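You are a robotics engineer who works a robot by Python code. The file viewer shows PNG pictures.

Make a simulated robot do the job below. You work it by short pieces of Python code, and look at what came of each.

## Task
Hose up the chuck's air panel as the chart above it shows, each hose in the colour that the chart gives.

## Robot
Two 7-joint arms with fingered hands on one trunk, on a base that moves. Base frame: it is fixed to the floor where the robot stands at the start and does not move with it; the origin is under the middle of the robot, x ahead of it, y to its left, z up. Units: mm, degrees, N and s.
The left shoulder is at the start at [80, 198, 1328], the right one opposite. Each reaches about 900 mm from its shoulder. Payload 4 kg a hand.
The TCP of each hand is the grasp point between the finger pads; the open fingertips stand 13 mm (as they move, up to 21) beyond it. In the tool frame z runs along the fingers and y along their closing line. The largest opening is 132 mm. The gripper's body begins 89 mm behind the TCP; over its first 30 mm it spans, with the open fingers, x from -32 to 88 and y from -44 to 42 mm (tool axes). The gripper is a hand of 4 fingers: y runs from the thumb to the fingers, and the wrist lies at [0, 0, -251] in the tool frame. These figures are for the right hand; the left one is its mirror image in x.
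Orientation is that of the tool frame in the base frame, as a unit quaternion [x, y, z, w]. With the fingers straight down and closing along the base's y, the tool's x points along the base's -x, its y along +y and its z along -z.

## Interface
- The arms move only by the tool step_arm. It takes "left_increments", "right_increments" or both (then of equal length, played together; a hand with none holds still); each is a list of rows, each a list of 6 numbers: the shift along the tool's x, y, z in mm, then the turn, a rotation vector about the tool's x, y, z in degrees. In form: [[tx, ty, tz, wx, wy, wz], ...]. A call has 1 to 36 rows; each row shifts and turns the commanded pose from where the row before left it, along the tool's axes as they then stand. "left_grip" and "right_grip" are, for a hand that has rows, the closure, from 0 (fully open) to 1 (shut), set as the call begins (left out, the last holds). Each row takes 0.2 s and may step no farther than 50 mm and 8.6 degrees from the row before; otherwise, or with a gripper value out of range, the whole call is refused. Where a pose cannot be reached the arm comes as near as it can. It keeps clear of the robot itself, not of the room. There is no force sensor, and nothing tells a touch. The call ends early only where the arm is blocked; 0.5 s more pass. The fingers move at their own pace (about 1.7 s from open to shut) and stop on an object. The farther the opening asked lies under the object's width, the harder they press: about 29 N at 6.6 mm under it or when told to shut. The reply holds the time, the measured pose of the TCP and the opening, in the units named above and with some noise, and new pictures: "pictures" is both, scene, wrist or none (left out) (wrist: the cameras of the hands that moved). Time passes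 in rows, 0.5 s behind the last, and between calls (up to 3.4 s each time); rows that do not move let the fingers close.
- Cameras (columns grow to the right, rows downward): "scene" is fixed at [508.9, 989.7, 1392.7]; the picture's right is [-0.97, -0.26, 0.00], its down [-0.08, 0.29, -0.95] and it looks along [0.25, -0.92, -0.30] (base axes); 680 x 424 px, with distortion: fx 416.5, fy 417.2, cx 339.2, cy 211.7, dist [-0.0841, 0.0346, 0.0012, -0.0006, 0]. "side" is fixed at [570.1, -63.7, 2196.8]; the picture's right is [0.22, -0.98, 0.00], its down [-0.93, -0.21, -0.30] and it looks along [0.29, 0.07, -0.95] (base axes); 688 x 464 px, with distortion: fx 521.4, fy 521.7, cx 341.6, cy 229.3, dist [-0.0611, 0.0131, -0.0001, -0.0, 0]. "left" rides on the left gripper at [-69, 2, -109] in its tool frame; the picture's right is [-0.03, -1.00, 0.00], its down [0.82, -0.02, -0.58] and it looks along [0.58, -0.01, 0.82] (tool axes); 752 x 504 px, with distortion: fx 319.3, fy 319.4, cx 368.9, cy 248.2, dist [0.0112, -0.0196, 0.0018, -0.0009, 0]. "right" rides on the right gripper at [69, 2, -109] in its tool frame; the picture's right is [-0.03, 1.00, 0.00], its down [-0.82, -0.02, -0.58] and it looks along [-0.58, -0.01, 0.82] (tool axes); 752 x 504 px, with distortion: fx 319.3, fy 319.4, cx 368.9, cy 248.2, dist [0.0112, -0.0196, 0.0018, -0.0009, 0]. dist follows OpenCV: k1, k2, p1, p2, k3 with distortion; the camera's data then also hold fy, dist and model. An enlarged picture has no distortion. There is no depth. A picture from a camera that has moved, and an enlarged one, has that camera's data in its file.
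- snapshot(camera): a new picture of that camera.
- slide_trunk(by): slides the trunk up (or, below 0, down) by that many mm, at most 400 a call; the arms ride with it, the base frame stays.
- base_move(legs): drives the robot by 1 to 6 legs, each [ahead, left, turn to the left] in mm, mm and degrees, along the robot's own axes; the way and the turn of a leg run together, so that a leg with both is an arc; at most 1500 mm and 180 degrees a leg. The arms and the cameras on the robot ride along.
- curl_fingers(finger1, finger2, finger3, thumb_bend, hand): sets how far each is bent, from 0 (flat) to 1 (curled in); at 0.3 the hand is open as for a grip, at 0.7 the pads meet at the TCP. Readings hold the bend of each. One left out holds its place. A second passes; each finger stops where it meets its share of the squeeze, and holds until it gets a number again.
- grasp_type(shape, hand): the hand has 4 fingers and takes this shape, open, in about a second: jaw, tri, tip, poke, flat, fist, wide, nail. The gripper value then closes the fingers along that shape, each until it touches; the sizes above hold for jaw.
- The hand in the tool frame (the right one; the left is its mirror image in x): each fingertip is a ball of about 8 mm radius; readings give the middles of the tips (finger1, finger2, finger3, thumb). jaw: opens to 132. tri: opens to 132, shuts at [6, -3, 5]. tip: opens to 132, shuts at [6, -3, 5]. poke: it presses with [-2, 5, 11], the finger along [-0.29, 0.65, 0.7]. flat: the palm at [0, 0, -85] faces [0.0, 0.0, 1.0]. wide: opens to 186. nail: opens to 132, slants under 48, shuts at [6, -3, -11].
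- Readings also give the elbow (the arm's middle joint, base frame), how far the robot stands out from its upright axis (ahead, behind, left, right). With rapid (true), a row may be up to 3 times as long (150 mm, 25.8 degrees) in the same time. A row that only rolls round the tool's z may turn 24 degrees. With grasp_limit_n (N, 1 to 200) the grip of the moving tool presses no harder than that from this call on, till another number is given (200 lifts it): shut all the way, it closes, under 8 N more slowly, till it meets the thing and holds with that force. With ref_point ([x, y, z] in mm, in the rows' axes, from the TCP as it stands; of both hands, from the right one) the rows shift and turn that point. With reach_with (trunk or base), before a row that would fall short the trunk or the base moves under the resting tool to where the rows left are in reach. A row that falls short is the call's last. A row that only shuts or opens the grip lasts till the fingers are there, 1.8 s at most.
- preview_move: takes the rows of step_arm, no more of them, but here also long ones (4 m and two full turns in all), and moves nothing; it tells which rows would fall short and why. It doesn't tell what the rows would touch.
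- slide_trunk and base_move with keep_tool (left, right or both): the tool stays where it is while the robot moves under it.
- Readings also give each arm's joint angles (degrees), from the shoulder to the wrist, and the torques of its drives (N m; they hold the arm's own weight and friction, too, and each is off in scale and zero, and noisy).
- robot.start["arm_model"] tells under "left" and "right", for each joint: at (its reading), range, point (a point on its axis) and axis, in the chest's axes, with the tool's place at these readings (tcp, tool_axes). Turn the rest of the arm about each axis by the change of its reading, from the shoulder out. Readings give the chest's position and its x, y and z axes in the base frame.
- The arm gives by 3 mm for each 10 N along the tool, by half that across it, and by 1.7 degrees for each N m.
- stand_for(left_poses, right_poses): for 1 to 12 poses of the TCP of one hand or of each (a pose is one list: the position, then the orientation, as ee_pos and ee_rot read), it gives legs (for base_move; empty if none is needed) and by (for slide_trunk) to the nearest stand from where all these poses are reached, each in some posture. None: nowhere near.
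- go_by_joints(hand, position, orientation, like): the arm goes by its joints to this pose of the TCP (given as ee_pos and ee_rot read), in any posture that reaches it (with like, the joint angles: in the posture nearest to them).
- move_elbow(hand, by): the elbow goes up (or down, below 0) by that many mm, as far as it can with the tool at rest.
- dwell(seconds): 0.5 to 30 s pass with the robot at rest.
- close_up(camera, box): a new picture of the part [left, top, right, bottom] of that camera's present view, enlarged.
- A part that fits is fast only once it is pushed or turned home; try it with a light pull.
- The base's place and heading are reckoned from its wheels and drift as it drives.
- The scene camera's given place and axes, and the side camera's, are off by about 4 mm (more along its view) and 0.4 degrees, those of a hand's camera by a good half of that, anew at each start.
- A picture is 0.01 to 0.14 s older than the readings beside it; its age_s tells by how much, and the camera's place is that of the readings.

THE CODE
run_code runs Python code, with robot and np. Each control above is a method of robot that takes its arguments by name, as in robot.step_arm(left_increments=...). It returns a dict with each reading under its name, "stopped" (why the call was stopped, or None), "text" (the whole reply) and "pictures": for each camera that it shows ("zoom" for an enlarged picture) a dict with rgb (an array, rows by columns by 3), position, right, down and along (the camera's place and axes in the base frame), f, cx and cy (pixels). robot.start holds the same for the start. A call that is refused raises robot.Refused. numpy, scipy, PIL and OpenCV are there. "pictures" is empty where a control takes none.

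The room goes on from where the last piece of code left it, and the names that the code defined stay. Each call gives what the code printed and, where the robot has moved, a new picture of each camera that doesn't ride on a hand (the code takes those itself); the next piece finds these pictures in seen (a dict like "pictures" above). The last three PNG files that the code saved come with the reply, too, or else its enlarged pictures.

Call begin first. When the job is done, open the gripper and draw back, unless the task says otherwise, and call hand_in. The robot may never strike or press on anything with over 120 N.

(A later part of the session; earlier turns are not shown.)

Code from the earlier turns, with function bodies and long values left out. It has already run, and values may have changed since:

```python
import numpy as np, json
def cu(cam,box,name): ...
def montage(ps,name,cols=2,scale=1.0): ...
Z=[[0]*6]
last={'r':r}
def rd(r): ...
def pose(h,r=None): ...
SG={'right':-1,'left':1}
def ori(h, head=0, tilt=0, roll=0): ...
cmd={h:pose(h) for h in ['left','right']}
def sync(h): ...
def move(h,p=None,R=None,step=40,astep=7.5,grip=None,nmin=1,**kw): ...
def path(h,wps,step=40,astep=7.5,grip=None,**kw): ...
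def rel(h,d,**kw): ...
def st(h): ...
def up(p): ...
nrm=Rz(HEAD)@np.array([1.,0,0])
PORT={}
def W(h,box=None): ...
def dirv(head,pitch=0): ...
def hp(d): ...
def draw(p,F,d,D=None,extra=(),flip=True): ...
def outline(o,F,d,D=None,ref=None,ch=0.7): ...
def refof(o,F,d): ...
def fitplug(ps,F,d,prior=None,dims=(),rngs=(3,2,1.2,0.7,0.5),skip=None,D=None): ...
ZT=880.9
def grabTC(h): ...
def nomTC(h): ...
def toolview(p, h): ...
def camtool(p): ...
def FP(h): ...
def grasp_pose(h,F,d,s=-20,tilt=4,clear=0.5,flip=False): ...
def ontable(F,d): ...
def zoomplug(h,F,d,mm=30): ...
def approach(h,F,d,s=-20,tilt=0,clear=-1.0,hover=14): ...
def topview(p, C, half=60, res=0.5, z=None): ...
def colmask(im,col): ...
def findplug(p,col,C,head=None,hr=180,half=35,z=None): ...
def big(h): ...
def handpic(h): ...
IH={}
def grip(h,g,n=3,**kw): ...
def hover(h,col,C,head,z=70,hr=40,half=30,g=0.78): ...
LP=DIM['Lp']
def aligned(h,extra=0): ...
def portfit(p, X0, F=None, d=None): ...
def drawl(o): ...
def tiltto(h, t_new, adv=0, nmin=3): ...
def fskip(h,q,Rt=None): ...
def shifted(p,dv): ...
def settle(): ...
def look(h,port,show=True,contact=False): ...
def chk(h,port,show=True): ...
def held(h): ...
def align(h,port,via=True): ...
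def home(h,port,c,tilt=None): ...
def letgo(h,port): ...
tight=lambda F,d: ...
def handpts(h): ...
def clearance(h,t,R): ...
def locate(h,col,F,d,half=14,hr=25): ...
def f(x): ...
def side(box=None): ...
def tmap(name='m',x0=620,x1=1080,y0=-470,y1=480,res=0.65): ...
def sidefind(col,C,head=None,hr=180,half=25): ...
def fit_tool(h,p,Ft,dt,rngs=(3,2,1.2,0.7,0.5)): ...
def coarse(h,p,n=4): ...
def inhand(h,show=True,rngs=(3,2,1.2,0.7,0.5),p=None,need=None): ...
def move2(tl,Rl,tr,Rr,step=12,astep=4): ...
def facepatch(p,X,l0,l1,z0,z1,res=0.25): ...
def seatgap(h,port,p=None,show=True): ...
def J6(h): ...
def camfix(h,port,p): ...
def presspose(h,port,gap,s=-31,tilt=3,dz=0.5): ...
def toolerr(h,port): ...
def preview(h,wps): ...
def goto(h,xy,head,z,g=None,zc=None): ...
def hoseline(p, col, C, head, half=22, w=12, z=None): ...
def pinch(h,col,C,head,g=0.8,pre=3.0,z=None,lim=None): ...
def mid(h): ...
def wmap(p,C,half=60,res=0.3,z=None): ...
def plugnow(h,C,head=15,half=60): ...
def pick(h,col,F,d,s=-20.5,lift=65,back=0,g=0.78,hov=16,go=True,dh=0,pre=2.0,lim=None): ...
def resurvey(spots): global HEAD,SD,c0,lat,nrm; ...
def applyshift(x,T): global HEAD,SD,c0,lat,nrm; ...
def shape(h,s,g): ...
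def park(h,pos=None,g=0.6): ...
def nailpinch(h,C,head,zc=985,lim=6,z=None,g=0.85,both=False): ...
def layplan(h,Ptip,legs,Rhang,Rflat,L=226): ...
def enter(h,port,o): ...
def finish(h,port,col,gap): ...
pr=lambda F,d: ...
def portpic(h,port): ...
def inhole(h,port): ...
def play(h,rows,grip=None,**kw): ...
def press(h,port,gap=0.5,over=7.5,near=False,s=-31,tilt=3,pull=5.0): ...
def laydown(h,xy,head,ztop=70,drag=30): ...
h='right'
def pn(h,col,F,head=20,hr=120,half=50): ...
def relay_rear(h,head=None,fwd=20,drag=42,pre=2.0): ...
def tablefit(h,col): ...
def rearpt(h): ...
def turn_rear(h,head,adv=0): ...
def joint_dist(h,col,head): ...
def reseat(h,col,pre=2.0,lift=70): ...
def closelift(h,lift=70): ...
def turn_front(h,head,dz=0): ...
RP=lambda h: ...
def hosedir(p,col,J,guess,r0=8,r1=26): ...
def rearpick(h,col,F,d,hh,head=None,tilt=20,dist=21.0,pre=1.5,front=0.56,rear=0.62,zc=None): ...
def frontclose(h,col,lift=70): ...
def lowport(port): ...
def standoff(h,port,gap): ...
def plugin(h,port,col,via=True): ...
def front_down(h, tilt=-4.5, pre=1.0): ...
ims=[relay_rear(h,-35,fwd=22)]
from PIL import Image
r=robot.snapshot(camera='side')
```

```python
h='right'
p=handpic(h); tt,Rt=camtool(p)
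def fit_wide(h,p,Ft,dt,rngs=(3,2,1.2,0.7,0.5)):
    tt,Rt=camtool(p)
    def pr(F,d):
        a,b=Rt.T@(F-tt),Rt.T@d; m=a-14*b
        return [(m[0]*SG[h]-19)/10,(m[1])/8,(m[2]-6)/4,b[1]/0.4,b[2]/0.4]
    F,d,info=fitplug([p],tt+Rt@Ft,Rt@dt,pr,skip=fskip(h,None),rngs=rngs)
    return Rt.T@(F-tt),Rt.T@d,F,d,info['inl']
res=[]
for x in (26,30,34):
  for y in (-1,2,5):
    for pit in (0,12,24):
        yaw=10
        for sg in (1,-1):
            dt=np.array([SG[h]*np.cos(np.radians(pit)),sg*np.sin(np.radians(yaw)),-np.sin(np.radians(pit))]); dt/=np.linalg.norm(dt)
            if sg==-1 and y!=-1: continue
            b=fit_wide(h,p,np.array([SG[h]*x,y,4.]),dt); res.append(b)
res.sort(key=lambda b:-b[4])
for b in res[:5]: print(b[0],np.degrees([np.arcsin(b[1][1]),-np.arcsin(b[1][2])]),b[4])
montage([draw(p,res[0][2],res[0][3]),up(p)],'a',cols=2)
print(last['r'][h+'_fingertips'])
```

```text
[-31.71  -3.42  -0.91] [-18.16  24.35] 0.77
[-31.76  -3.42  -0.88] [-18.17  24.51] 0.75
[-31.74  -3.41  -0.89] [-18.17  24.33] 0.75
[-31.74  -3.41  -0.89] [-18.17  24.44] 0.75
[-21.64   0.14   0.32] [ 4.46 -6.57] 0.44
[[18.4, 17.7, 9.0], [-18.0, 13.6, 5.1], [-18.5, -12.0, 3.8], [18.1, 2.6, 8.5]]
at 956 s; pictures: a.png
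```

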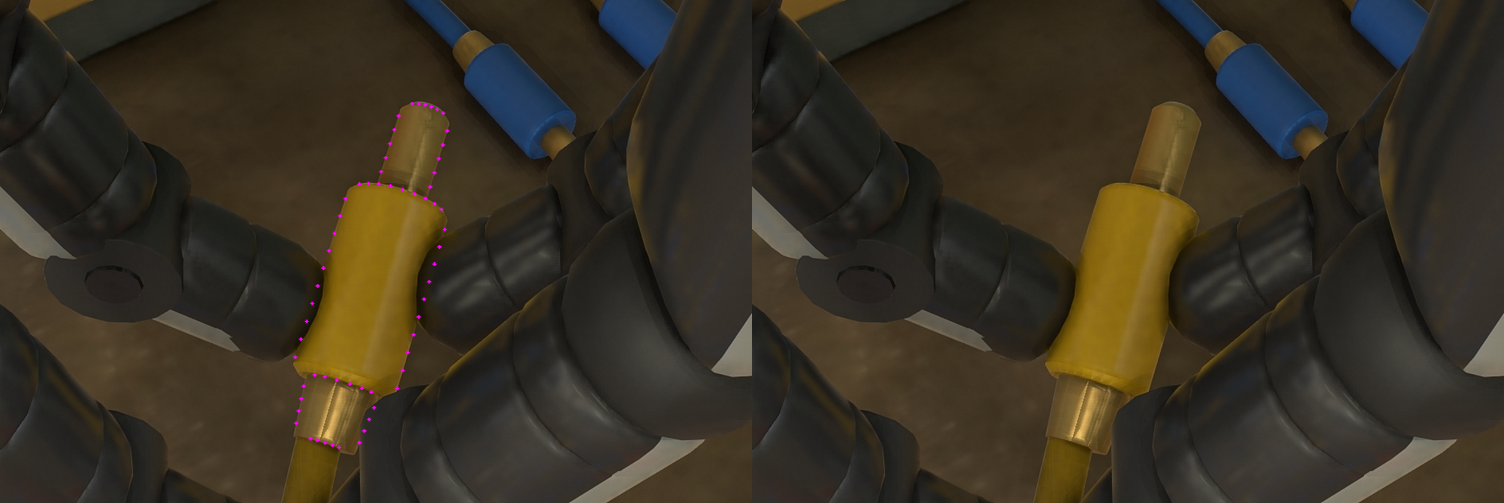

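```python
h='right'
IH[h]=(res[0][0],res[0][1]); st(h)
p0,R=cmd[h]; tt,_=camtool(W(h)); ez=(p0-0.5*(tt+pose(h)[0]))[2]; print('ez',ez)
R1=ori(h,-20,0); c=np.array([912.,-292,0])
def at(c,z,R): return np.r_[c[:2],ZT+z+ez]-R@FP(h)
path(h,[(at(c,30,R1),R1,8),(at(c,14,R1),None,4)],astep=4); ims=[mid(h)]
rd(robot.curl_fingers(finger1=0.55,thumb_bend=0.55,hand=h)); ims.append(mid(h))
R2=ori(h,-10,14); move(h,at(c,8,R2),R2,step=3,astep=4); ims.append(mid(h))
R3=ori(h,30,14); move(h,at(c,7.5,R3),R3,step=3,astep=6); ims.append(mid(h))
montage(ims,'a',cols=2); print(last['r'][h+'_fingertips'])
```

```text
right pos [ 898.7 -286.1  961.1] err [-0.19  2.62  3.04] rot err [0.05 0.05 0.31] w 0.1 q [11.9, 13.3, 34.6, 56.9, 128.0, 140.0, 59.5] elbow [615.1, -234.8, 1170.1]
ez -2.4451860391420723
[[17.5, 35.6, 4.4], [-18.0, 13.6, 5.1], [-18.5, -12.0, 3.8], [18.7, -34.6, 4.9]]
at 963 s; pictures: scene, side, a.png
```

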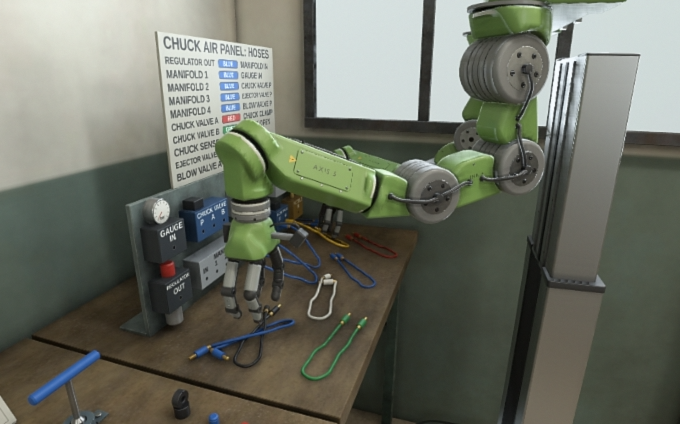

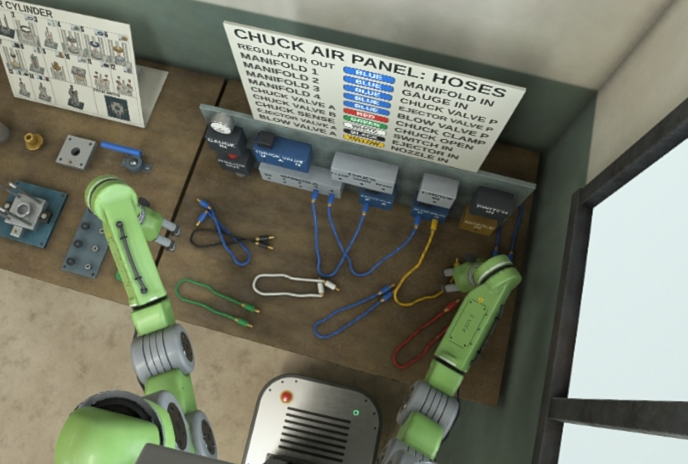

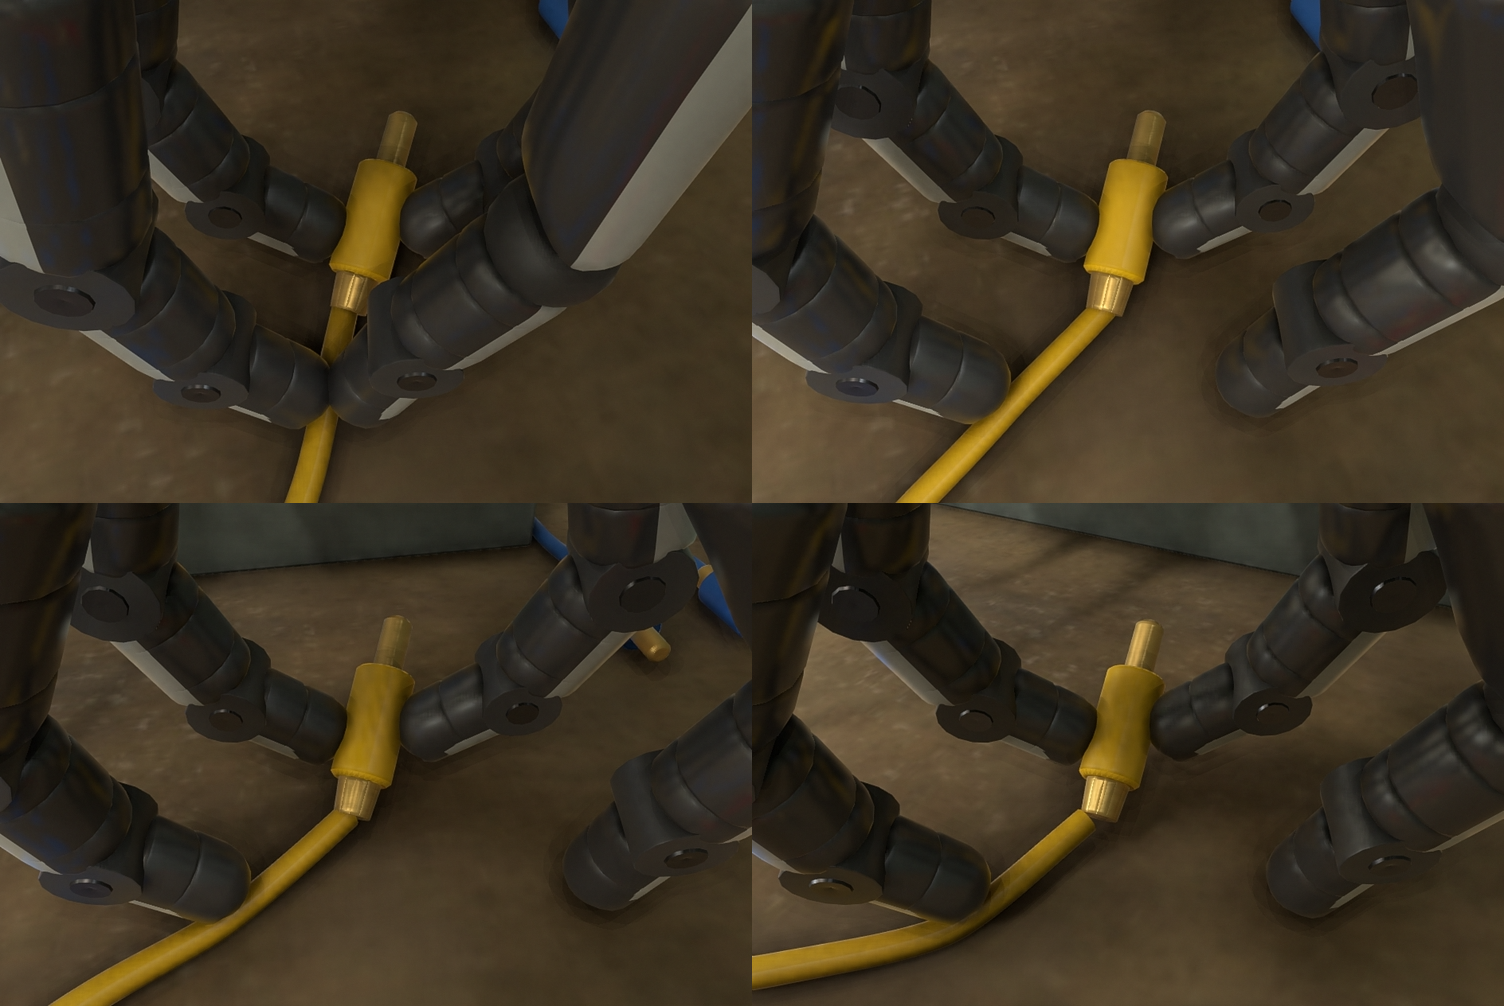

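```python
st(h); p=handpic(h); tt,Rt=camtool(p); print('cam tool',tt,'cmd',cmd[h][0],'front tip z above table',(tt+Rt@FP(h))[2]-ZT,(pose(h)[0]+pose(h)[1]@FP(h))[2]-ZT)
def widefit(h,p=None,starts=None):
    p=p or handpic(h); res=[]
    F0,d0=IH[h]; m=F0-14*d0
    for pit in (-25,-12,0,12,24):
        yaw=np.arcsin(d0[1]); dt=np.array([SG[h]*np.cos(np.radians(pit))*np.cos(yaw),np.sin(yaw),-np.sin(np.radians(pit))*np.cos(yaw)])
        res.append(fit_wide(h,p,m+14*dt,dt))
    res.sort(key=lambda b:-b[4]); b=res[0]; IH[h]=(b[0],b[1])
    print(' in tool',b[0]*[SG[h],1,1],'yaw,pitch',np.degrees([np.arcsin(b[1][1]),-np.arcsin(b[1][2])]),'inl',b[4],'world',b[2],np.array(hp(b[3]))); return p,b[2],b[3],b[4]
p,F,d,inl=widefit(h,p)
print(last['r'][h+'_joint torques'])
montage([draw(p,F,d)],'a',cols=1)
cu('scene',[290,185,390,250],'b')
```

```text
right pos [ 899.1 -294.   899.4] err [ 3.27  7.34 12.95] rot err [ 1.39  0.11 -0.4 ] w 54.9 q [18.2, 3.5, 28.7, 67.6, 155.9, 110.5, 7.7] elbow [554.7, -238.1, 1127.4]
cam tool [ 899.38 -294.37  899.31] cmd [ 895.83 -301.34  886.45] front tip z above table 18.11076983000305 18.198125138828573
 in tool [31.44 -2.29 -0.11] yaw,pitch [-15.94  20.91] inl 0.83 world [ 927.02 -281.48  907.3 ] [ 9.28 34.37]
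[5.15, 3.65, 3.79, 0.18, -3.05, -1.84, -0.59]
at 963 s; pictures: a.png, b.png
```

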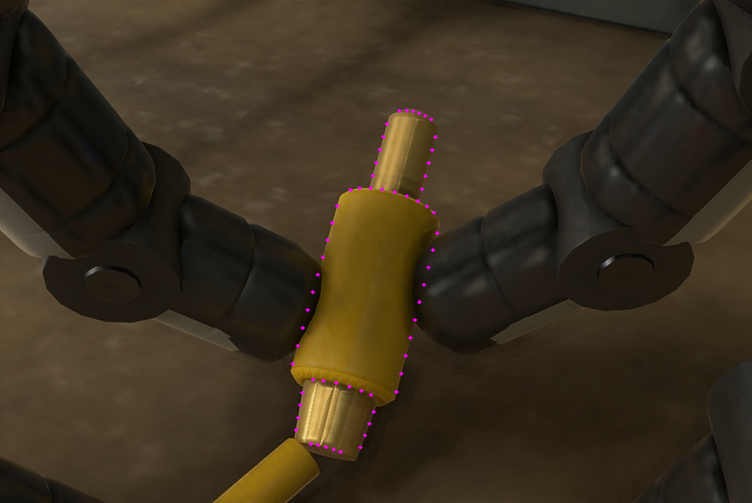

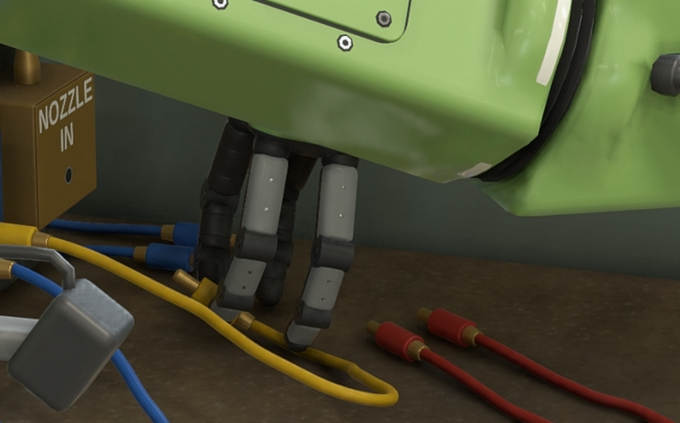

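```python
rel(h,[0,0,11],step=4); settle(); st(h)
r=last['r']; print({k:r[k] for k in r if h in k and ('bend' in k or 'finger' in k or 'torq' in k)})
r=rd(robot.step_arm(right_increments=Z*4,grasp_limit_n=8)); print({k:r[k] for k in r if h in k and ('bend' in k or 'finger' in k or 'torq' in k)})
p,F,d,inl=widefit(h); montage([draw(p,F,d)],'a',cols=1)
```

```text
right pos [ 896.7 -296.9  902.4] err [0.87 4.44 4.95] rot err [0.5  0.09 0.09] w 51.6 q [18.1, 2.2, 29.5, 68.9, 154.8, 111.2, 6.9] elbow [551.4, -233.7, 1125.5]
{'right_bend': [0.55, 0.67, 0.69, 0.53], 'right_fingertips': [[17.8, 31.6, 5.0], [-18.0, 13.6, 5.1], [-18.5, -12.0, 3.8], [18.7, -34.6, 4.9]], 'right_joint torques': [1.54, 9.76, 9.45, 5.37, -0.63, -0.63, -0.17]}
{'right_bend': [0.55, 0.66, 0.68, 0.55], 'right_fingertips': [[17.8, 31.6, 5.0], [-17.8, 15.1, 4.2], [-18.5, -12.0, 3.8], [18.7, -32.7, 6.6]], 'right_joint torques': [1.54, 9.87, 9.33, 5.3, -0.54, -0.6, -0.14]}
 in tool [31.49 -1.53  0.24] yaw,pitch [-13.09  21.56] inl 0.84 world [ 925.2  -283.12  909.26] [13.84 35.19]
at 965 s; pictures: scene, side, a.png
```

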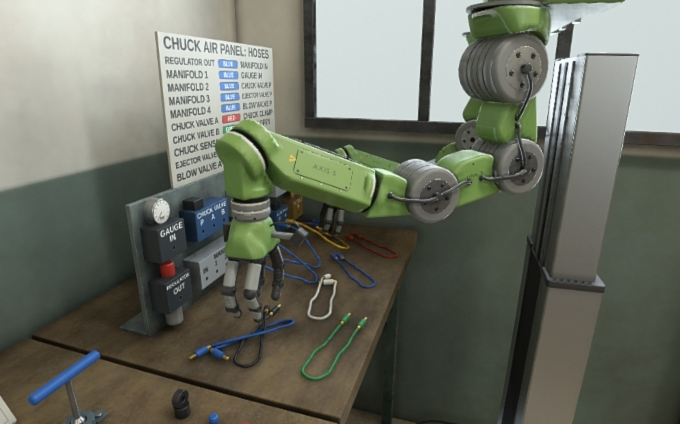

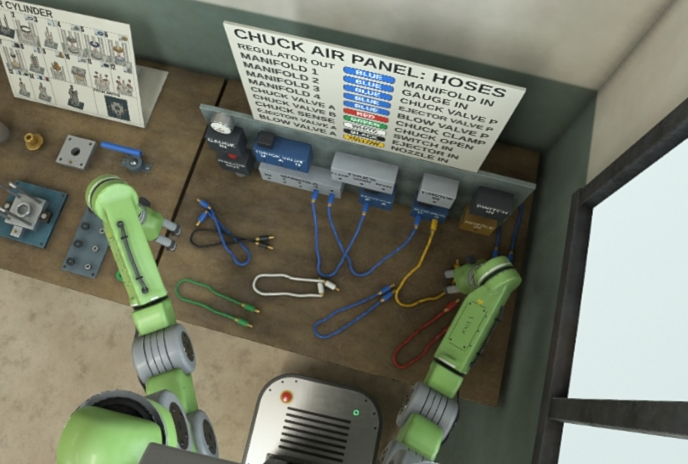

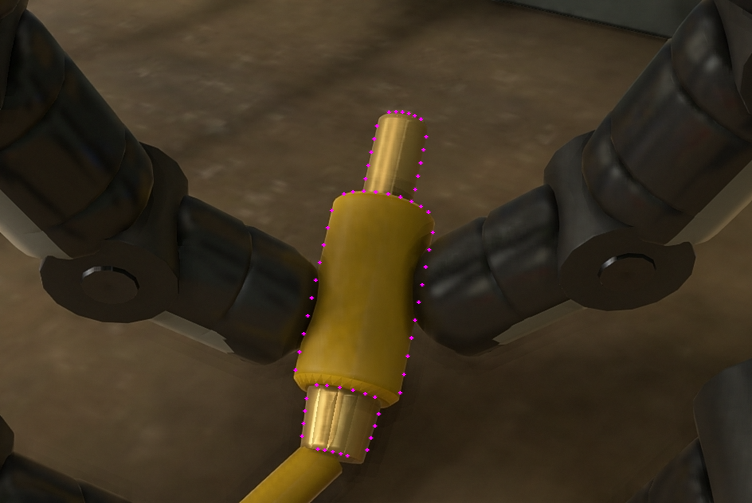

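```python
rd(robot.step_arm(right_increments=Z*2,grasp_limit_n=4))
c=cmd[h][0]+cmd[h][1]@FP(h); R=ori(h,30,8); move(h,c-R@FP(h),R,astep=3)
ims=[]
for k in range(4):
    rel(h,[0,0,-3.5],step=2); settle(); r=last['r']
    print('tip z %.1f'%((pose(h)[0]+pose(h)[1]@FP(h))[2]-ZT),'err',pose(h)[0]-cmd[h][0],r[h+'_joint torques'][:4],np.array(r[h+'_fingertips'])[1:3].ravel())
    p,F,d,inl=widefit(h); ims.append(draw(p,F,d))
montage(ims,'a',cols=2,scale=0.7)
```

```text
tip z 17.8 err [-0.86  3.96  5.2 ] [0.59, 11.92, 10.44, 5.65] [-17.6  14.7   4.5 -17.4 -12.7   3.9]
 in tool [30.73 -0.03  0.65] yaw,pitch [-7.12 20.91] inl 0.84 world [ 923.01 -283.15  904.37] [22.01 28.82]
tip z 15.9 err [0.84 4.26 6.9 ] [0.78, 10.02, 8.54, 4.37] [-17.6  14.7   4.5 -17.4 -12.7   3.9]
 in tool [30.59  0.08  0.78] yaw,pitch [-6.62 20.34] inl 0.86 world [ 922.27 -282.29  903.27] [22.56 28.04]
tip z 15.5 err [-0.76  3.66 10.  ] [0.47, 8.76, 7.39, 3.21] [-17.6  14.7   4.5 -17.4 -12.7   3.9]
 in tool [30.55  0.31  1.04] yaw,pitch [-5.22 19.3 ] inl 0.84 world [ 922.36 -282.1   901.21] [24.17 26.93]
tip z 13.3 err [ 0.64  3.86 11.4 ] [0.64, 8.04, 6.29, 2.4] [-17.6  14.7   4.5 -17.4 -12.7   3.9]
 in tool [30.27  0.57  1.81] yaw,pitch [-3.94 16.59] inl 0.84 world [ 922.29 -281.26  899.02] [25.81 24.1 ]
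at 972 s; pictures: scene, side, a.png
```

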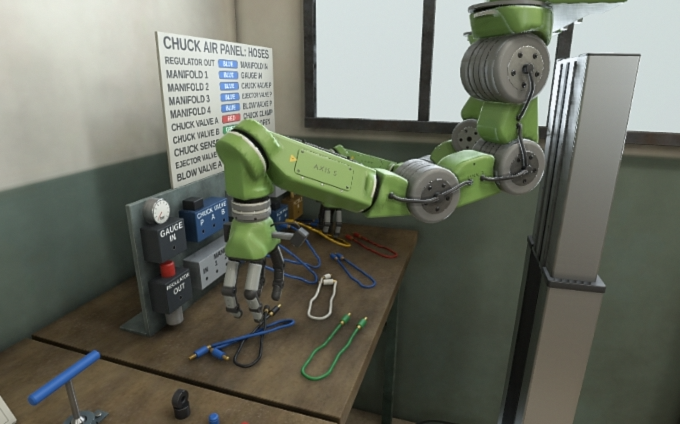

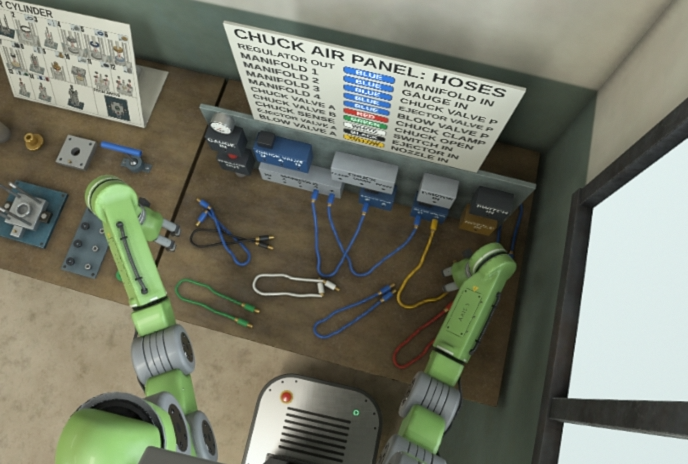

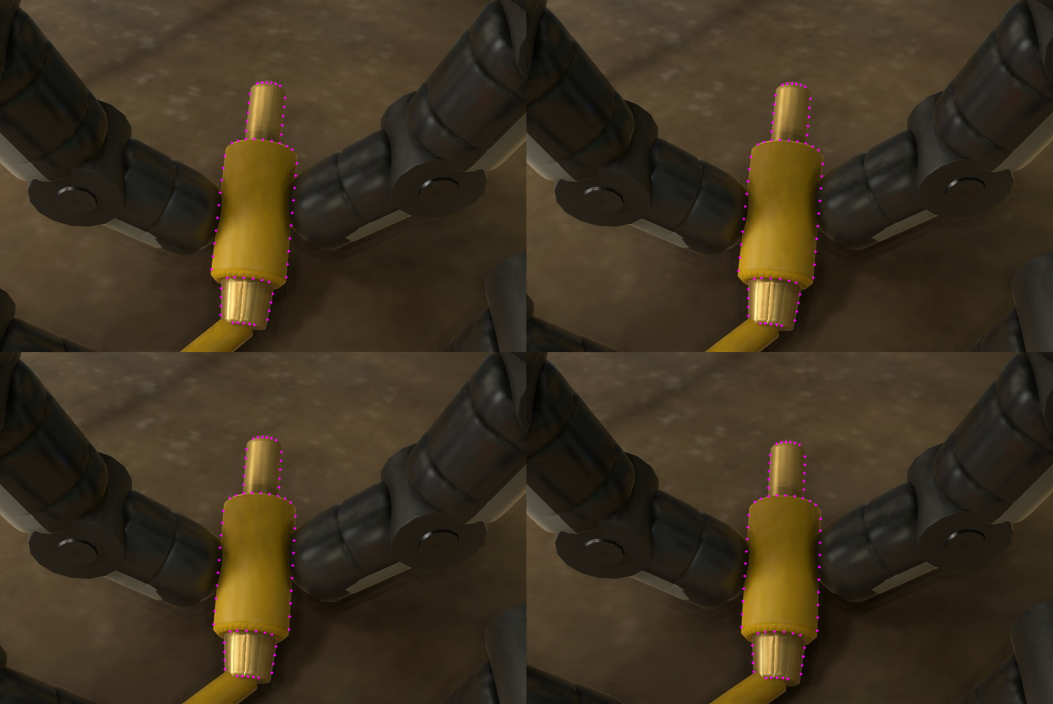

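```python
ims=[]
for k in range(4):
    rel(h,[0,0,-2],step=2); settle(); r=last['r']; tz=(pose(h)[0]+pose(h)[1]@FP(h))[2]-ZT
    print('tip z %.1f'%tz,'err',pose(h)[0]-cmd[h][0],r[h+'_joint torques'][:4],np.array(r[h+'_fingertips'])[1:3].ravel())
    p,F,d,inl=widefit(h); ims.append(draw(p,F,d))
    if tz<7.5 or (pose(h)[0]-cmd[h][0])[2]>15: break
montage(ims,'a',cols=2,scale=0.7)
```

```text
tip z 13.2 err [ 0.54  5.16 13.2 ] [1.69, 5.28, 4.73, 1.06] [-17.6  14.7   4.5 -17.4 -12.7   3.9]
 in tool [30.08  0.6   2.02] yaw,pitch [-3.88 14.95] inl 0.86 world [ 923.09 -281.8   898.76] [26.42 22.72]
tip z 12.6 err [ 1.34  4.76 14.6 ] [1.25, 4.46, 3.9, 0.64] [-17.6  14.7   4.5 -17.4 -12.7   3.9]
 in tool [30.21  0.6   2.19] yaw,pitch [-3.84 14.6 ] inl 0.86 world [ 923.2  -282.15  897.55] [25.98 22.32]
tip z 12.3 err [ 1.54  4.76 16.4 ] [0.72, 3.79, 2.69, -0.83] [-17.6  14.7   4.5 -17.4 -12.7   3.9]
 in tool [30.24  0.55  2.32] yaw,pitch [-4.2  14.06] inl 0.86 world [ 923.3  -282.48  896.7 ] [25.88 21.64]
at 976 s; pictures: scene, side, a.png
```

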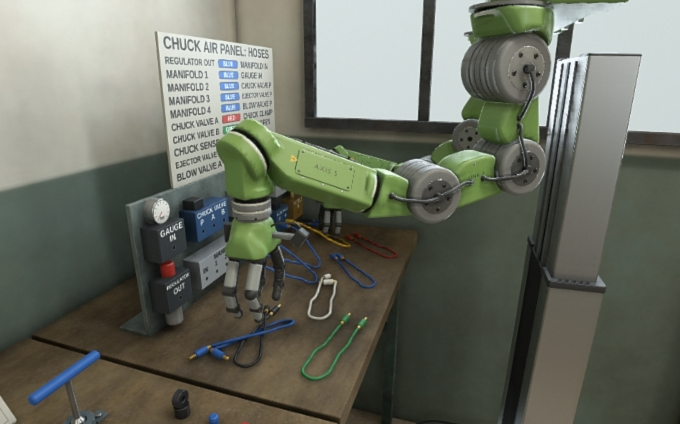

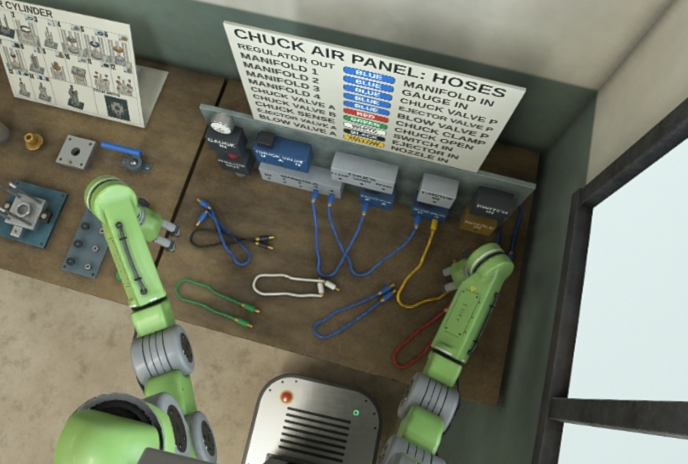

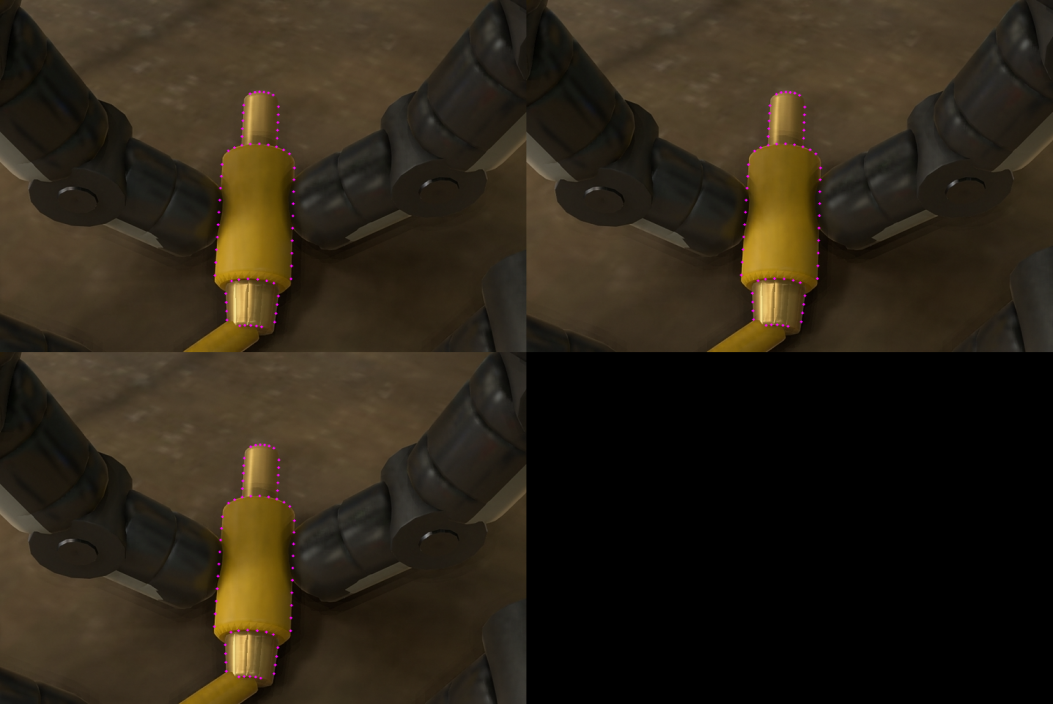

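```python
rel(h,[0,0,12],step=4); settle(); print('err',pose(h)[0]-cmd[h][0])
c=cmd[h][0]+cmd[h][1]@FP(h); R=ori(h,20,0); move(h,c-R@FP(h),R,astep=3); settle()
ims=[]
for k in range(5):
    r=last['r']; tz=(pose(h)[0]+pose(h)[1]@FP(h))[2]-ZT
    print('tip z %.1f'%tz,'err',pose(h)[0]-cmd[h][0],r[h+'_joint torques'][:4],np.array(r[h+'_fingertips']).ravel())
    p,F,d,inl=widefit(h); ims.append(draw(p,F,d))
    if tz<7.6 or (pose(h)[0]-cmd[h][0])[2]>8: break
    rel(h,[0,0,-2.5],step=1.5); settle()
montage(ims[-4:],'a',cols=2,scale=0.7)
```

```text
err [-0.76  4.36  5.7 ]
tip z 10.5 err [1.01 4.36 2.35] [0.72, 13.71, 11.28, 6.55] [ 18.6  31.7   5.1 -17.8  14.2   5.  -17.9 -13.    4.4  17.4 -33.    5. ]
 in tool [29.94  0.43  2.19] yaw,pitch [-1.89 14.84] inl 0.84 world [ 924.43 -283.97  895.09] [18.48 15.24]
tip z 9.7 err [0.31 4.16 4.15] [0.45, 12.92, 10.82, 6.04] [ 18.6  31.7   5.1 -17.8  14.2   5.  -17.9 -13.    4.4  17.4 -33.    5. ]
 in tool [29.87  0.42  2.05] yaw,pitch [-1.49 14.57] inl 0.84 world [ 923.11 -284.13  894.15] [18.8  14.63]
tip z 9.1 err [1.11 4.16 6.05] [0.69, 11.8, 9.64, 4.96] [ 17.3  30.4   4.6 -17.8  14.2   5.  -17.9 -13.    4.4  17.4 -33.    5. ]
 in tool [30.3   0.4   2.72] yaw,pitch [-0.62 11.34] inl 0.84 world [ 924.54 -284.17  890.78] [19.62 11.17]
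tip z 8.6 err [1.21 4.36 8.15] [0.31, 10.65, 8.57, 4.13] [ 18.3  30.8   4.  -17.8  14.2   5.  -17.9 -13.    4.4  17.4 -33.    5. ]
 in tool [30.25  0.4   2.89] yaw,pitch [-0.35  9.57] inl 0.84 world [ 924.56 -283.93  890.16] [19.93  9.3 ]
at 984 s; pictures: scene, side, a.png
```

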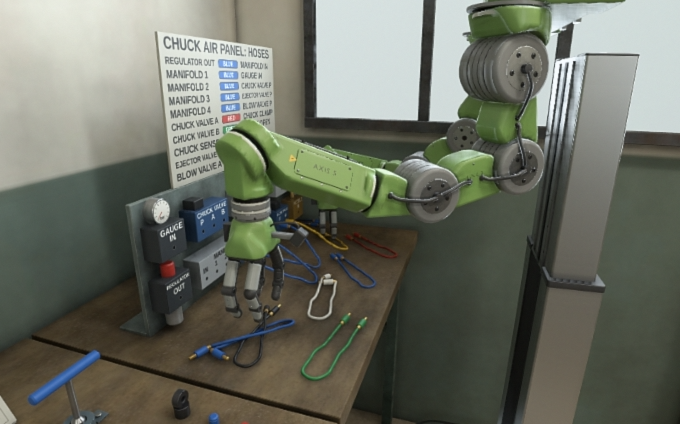

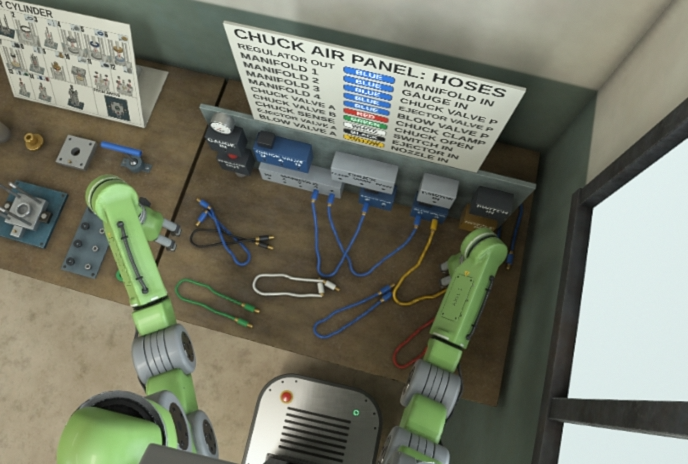

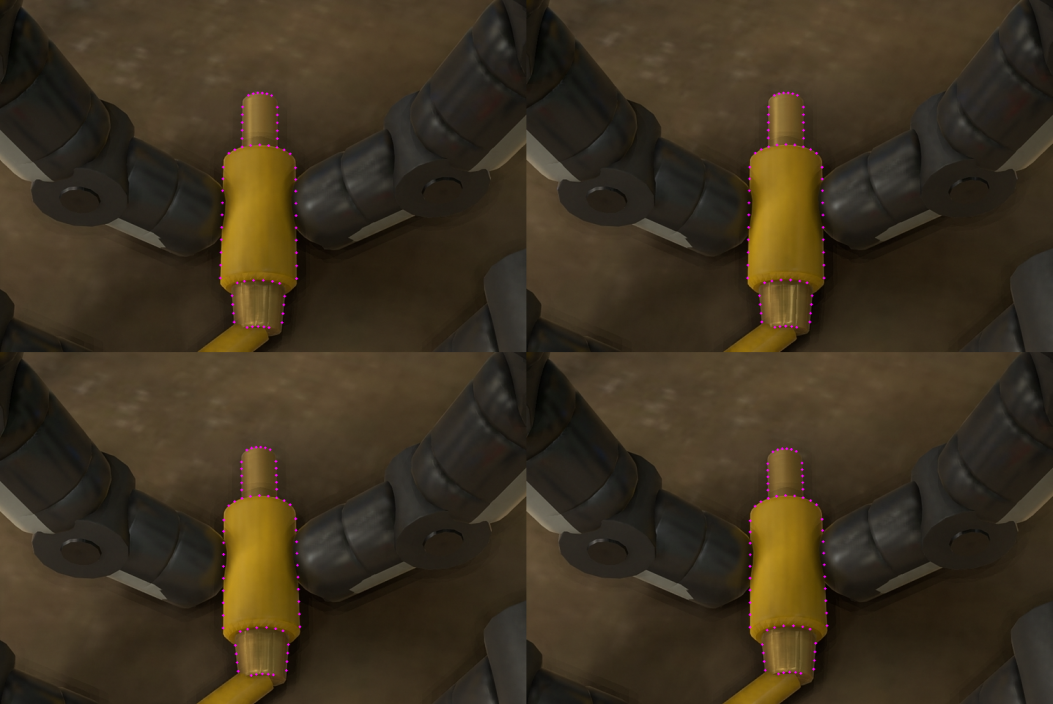

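```python
rel(h,[0,0,8],step=4); settle(); print('err',pose(h)[0]-cmd[h][0],'tip z %.1f'%((pose(h)[0]+pose(h)[1]@FP(h))[2]-ZT))
ims=[]
for hd in (-15,-45):
    turn_front(h,hd); settle(); ims.append(mid(h)); print('err',pose(h)[0]-cmd[h][0],'tip z %.1f'%((pose(h)[0]+pose(h)[1]@FP(h))[2]-ZT))
p,F,d,inl=widefit(h)
montage(ims,'a',cols=2)
```

```text
err [0.81 4.16 3.55] tip z 12.1
err [0.69 4.34 2.95] tip z 11.5
err [-0.07  2.57  4.25] tip z 12.9
 in tool [30.02  0.46  1.78] yaw,pitch [-0.19 17.82] inl 0.83 world [ 921.33 -297.74  896.87] [-45.   17.9]
at 991 s; pictures: scene, side, a.png
```

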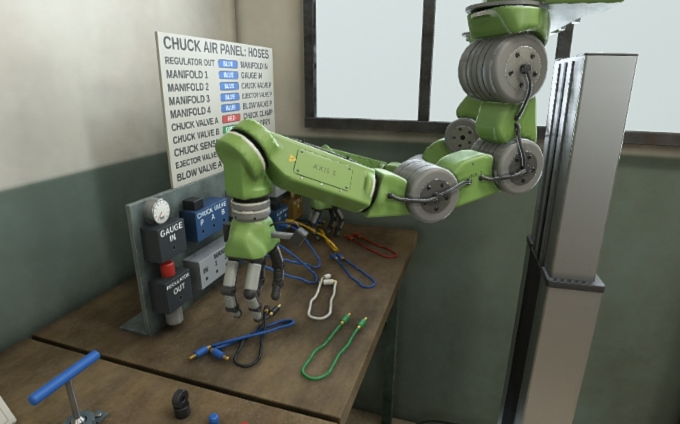

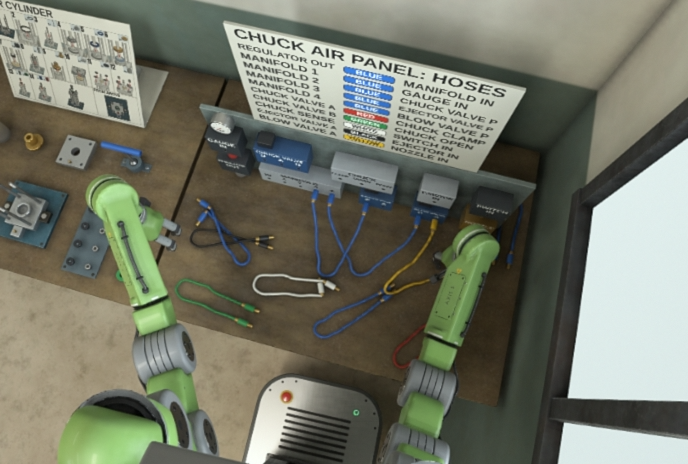

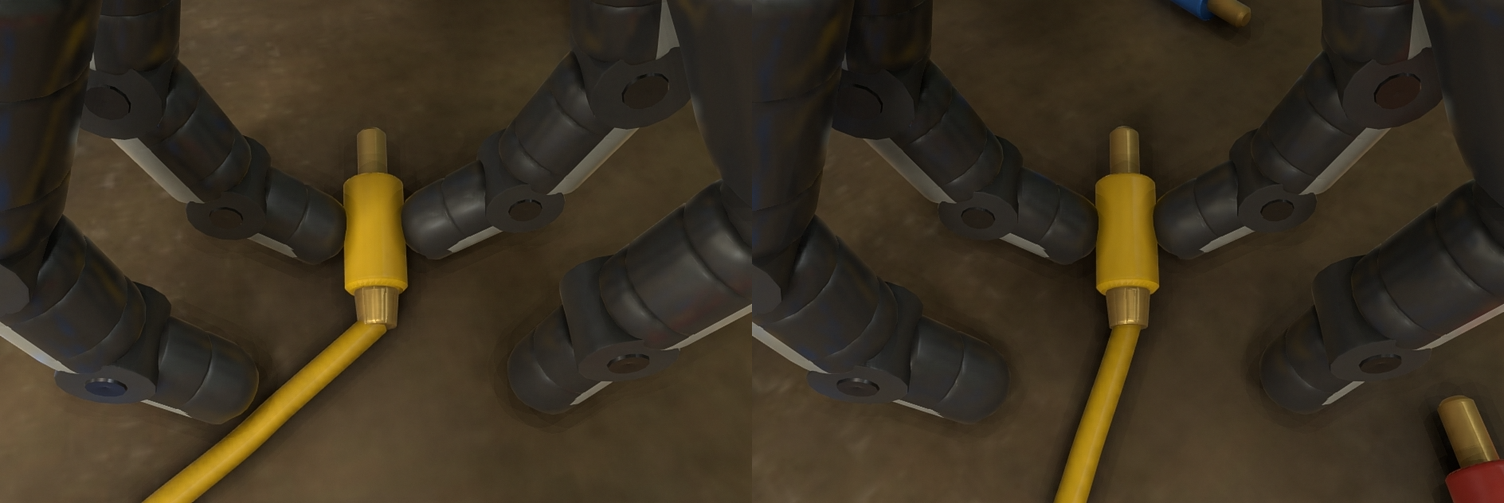

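```python
turn_front(h,-50); p0,R=cmd[h]; ez=-3.7
move(h,np.r_[p0[:2],ZT+13+1.0+ez],step=2)
grip(h,0.83,4,grasp_limit_n=200); ims=[mid(h)]
Ft,dt,F,d,p=tablefit(h,'yellow')
u=R@np.array([SG[h],0,0]); rel(h,-(38.5-Ft[0]*SG[h])*u,step=3); settle()
Ft,dt,F,d,p=tablefit(h,'yellow'); ims.append(mid(h))
montage(ims,'a',cols=2); st(h)
```

```text
in tool [53.76 -2.65  7.61] yaw -4.9 inl 0.91
 in tool [41.7   1.94  7.22] yaw -3.8 inl 0.94
right pos [ 911.2 -284.   894.8] err [0.96 5.9  3.6 ] rot err [-0.1   0.05  0.46] w 22.9 q [10.5, 16.9, 19.6, 60.9, 138.8, 120.3, 88.0] elbow [605.6, -231.4, 1144.1]
at 997 s; pictures: scene, side, a.png
```

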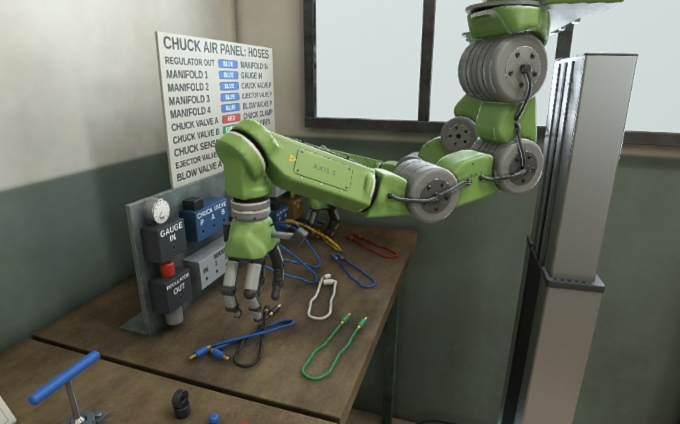

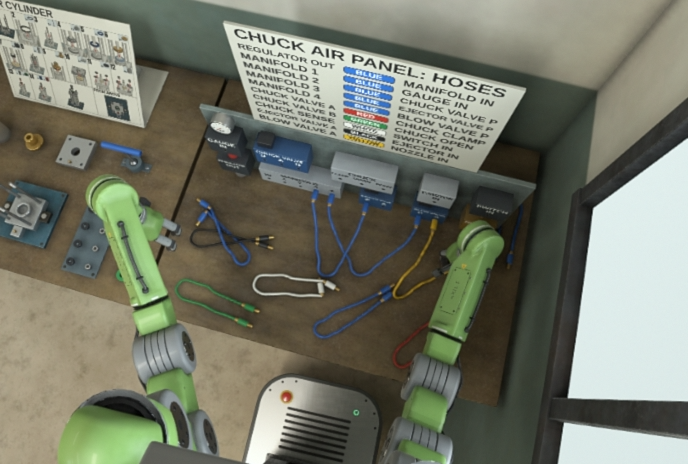

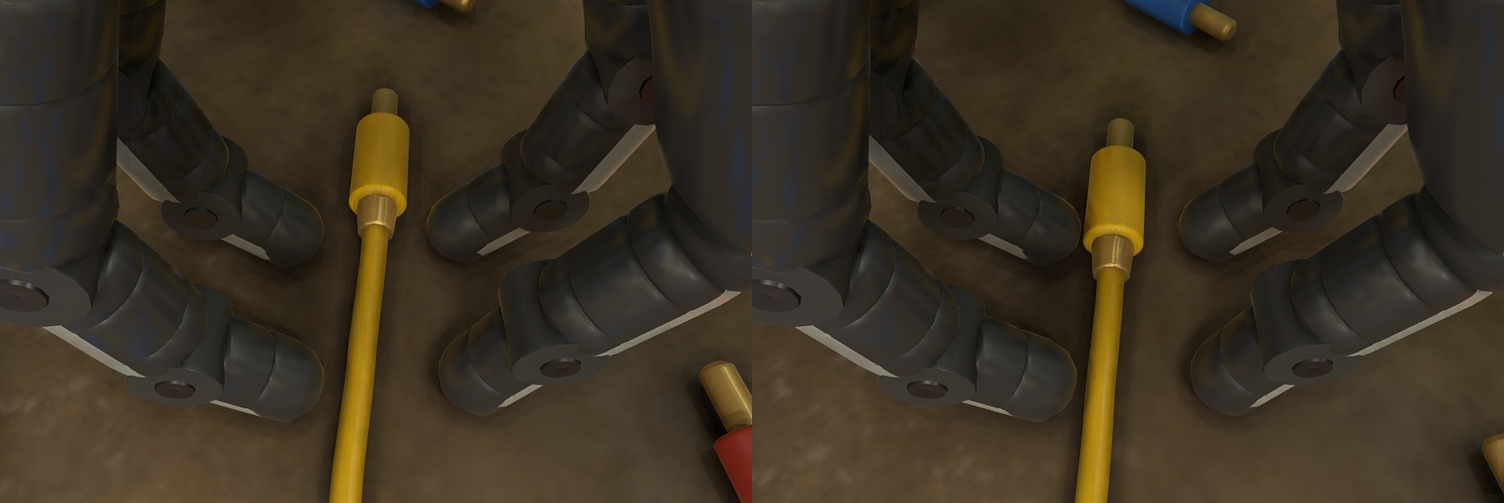

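```python
rel(h,(Ft[0]*SG[h]-38.5)*u+cmd[h][1]@np.array([0,Ft[1],0]),step=2); rel(h,[0,0,-3],step=2)
IH[h]=(np.array([SG[h]*38.5,0,6.5]),np.array([SG[h],0,0.]))
im=closelift(h,70); montage([im],'a',cols=1); st(h)
```

```text
in tool [38.13 -0.66  7.99] yaw,pitch [-2.99 -0.2 ] inl 0.72
 in tool [42.18  2.95  9.18] yaw,pitch [-3.4  -8.62] inl 0.27
[[18.6, 10.2, 6.3], [-18.2, 5.2, 3.0], [-18.7, -6.2, 2.6], [18.5, -5.5, 7.0]]
right pos [ 913.7 -287.3  962.9] err [-0.08  3.81  4.7 ] rot err [-0.1   0.05  0.56] w 0.0 q [10.6, 15.0, 29.3, 62.8, 128.7, 136.1, 77.9] elbow [616.3, -230.5, 1158.4]
at 1004 s; pictures: scene, side, a.png
```

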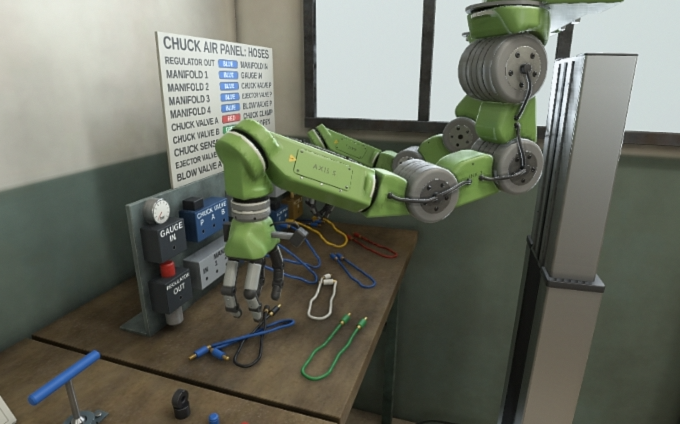

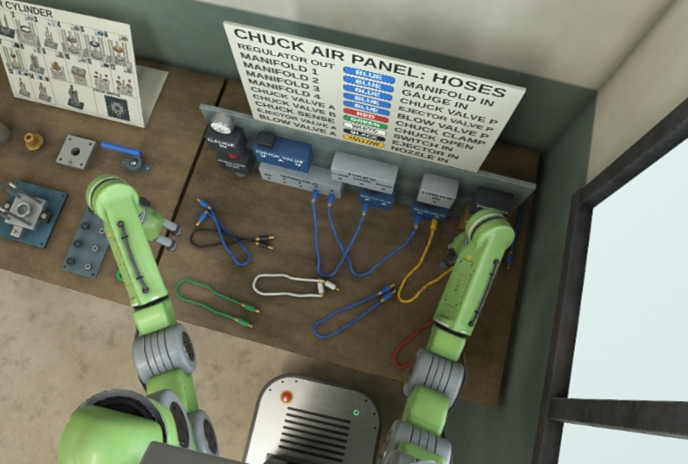

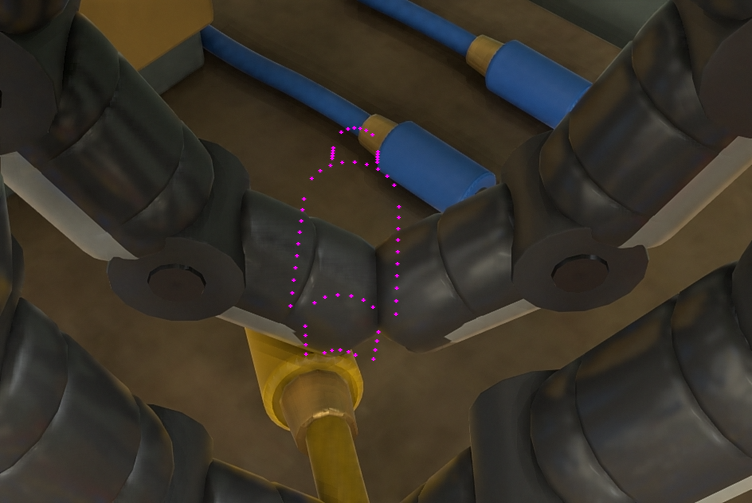

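```python
sync(h)
rd(robot.curl_fingers(finger2=0.52,finger3=0.52,hand=h))
R=ori(h,-20,0); a=np.array([915.,-280]); u=dirv(15)[:2]; drag=42
def atr(xy,z,R=R): return np.r_[xy,ZT+z]-R@RP(h)
path(h,[(atr(a,66),R,8),(atr(a,54),None,5),(atr(a-4*u,46),None,4),(atr(a-0.55*drag*u,34),None,4),(atr(a-0.95*drag*u,17),None,4),(atr(a-drag*u,10),None,3)],astep=3)
ims=[mid(h)]
for b in (0.67,0.62): rd(robot.curl_fingers(finger1=b,thumb_bend=b,hand=h)); ims.append(mid(h))
rel(h,[0,0,14],step=2); rel(h,[0,0,40],step=10); settle(); ims.append(up(W(h)))
montage(ims,'a',cols=2); st(h)
```

```text
right pos [ 892.2 -295.8  948.9] err [ 0.85  1.23 -1.  ] rot err [ 0.21 -0.15 -0.51] w 27.5 q [12.4, 9.1, 32.8, 63.6, 131.2, 133.1, 49.1] elbow [590.8, -232.9, 1155.3]
at 1017 s; pictures: scene, side, a.png
```

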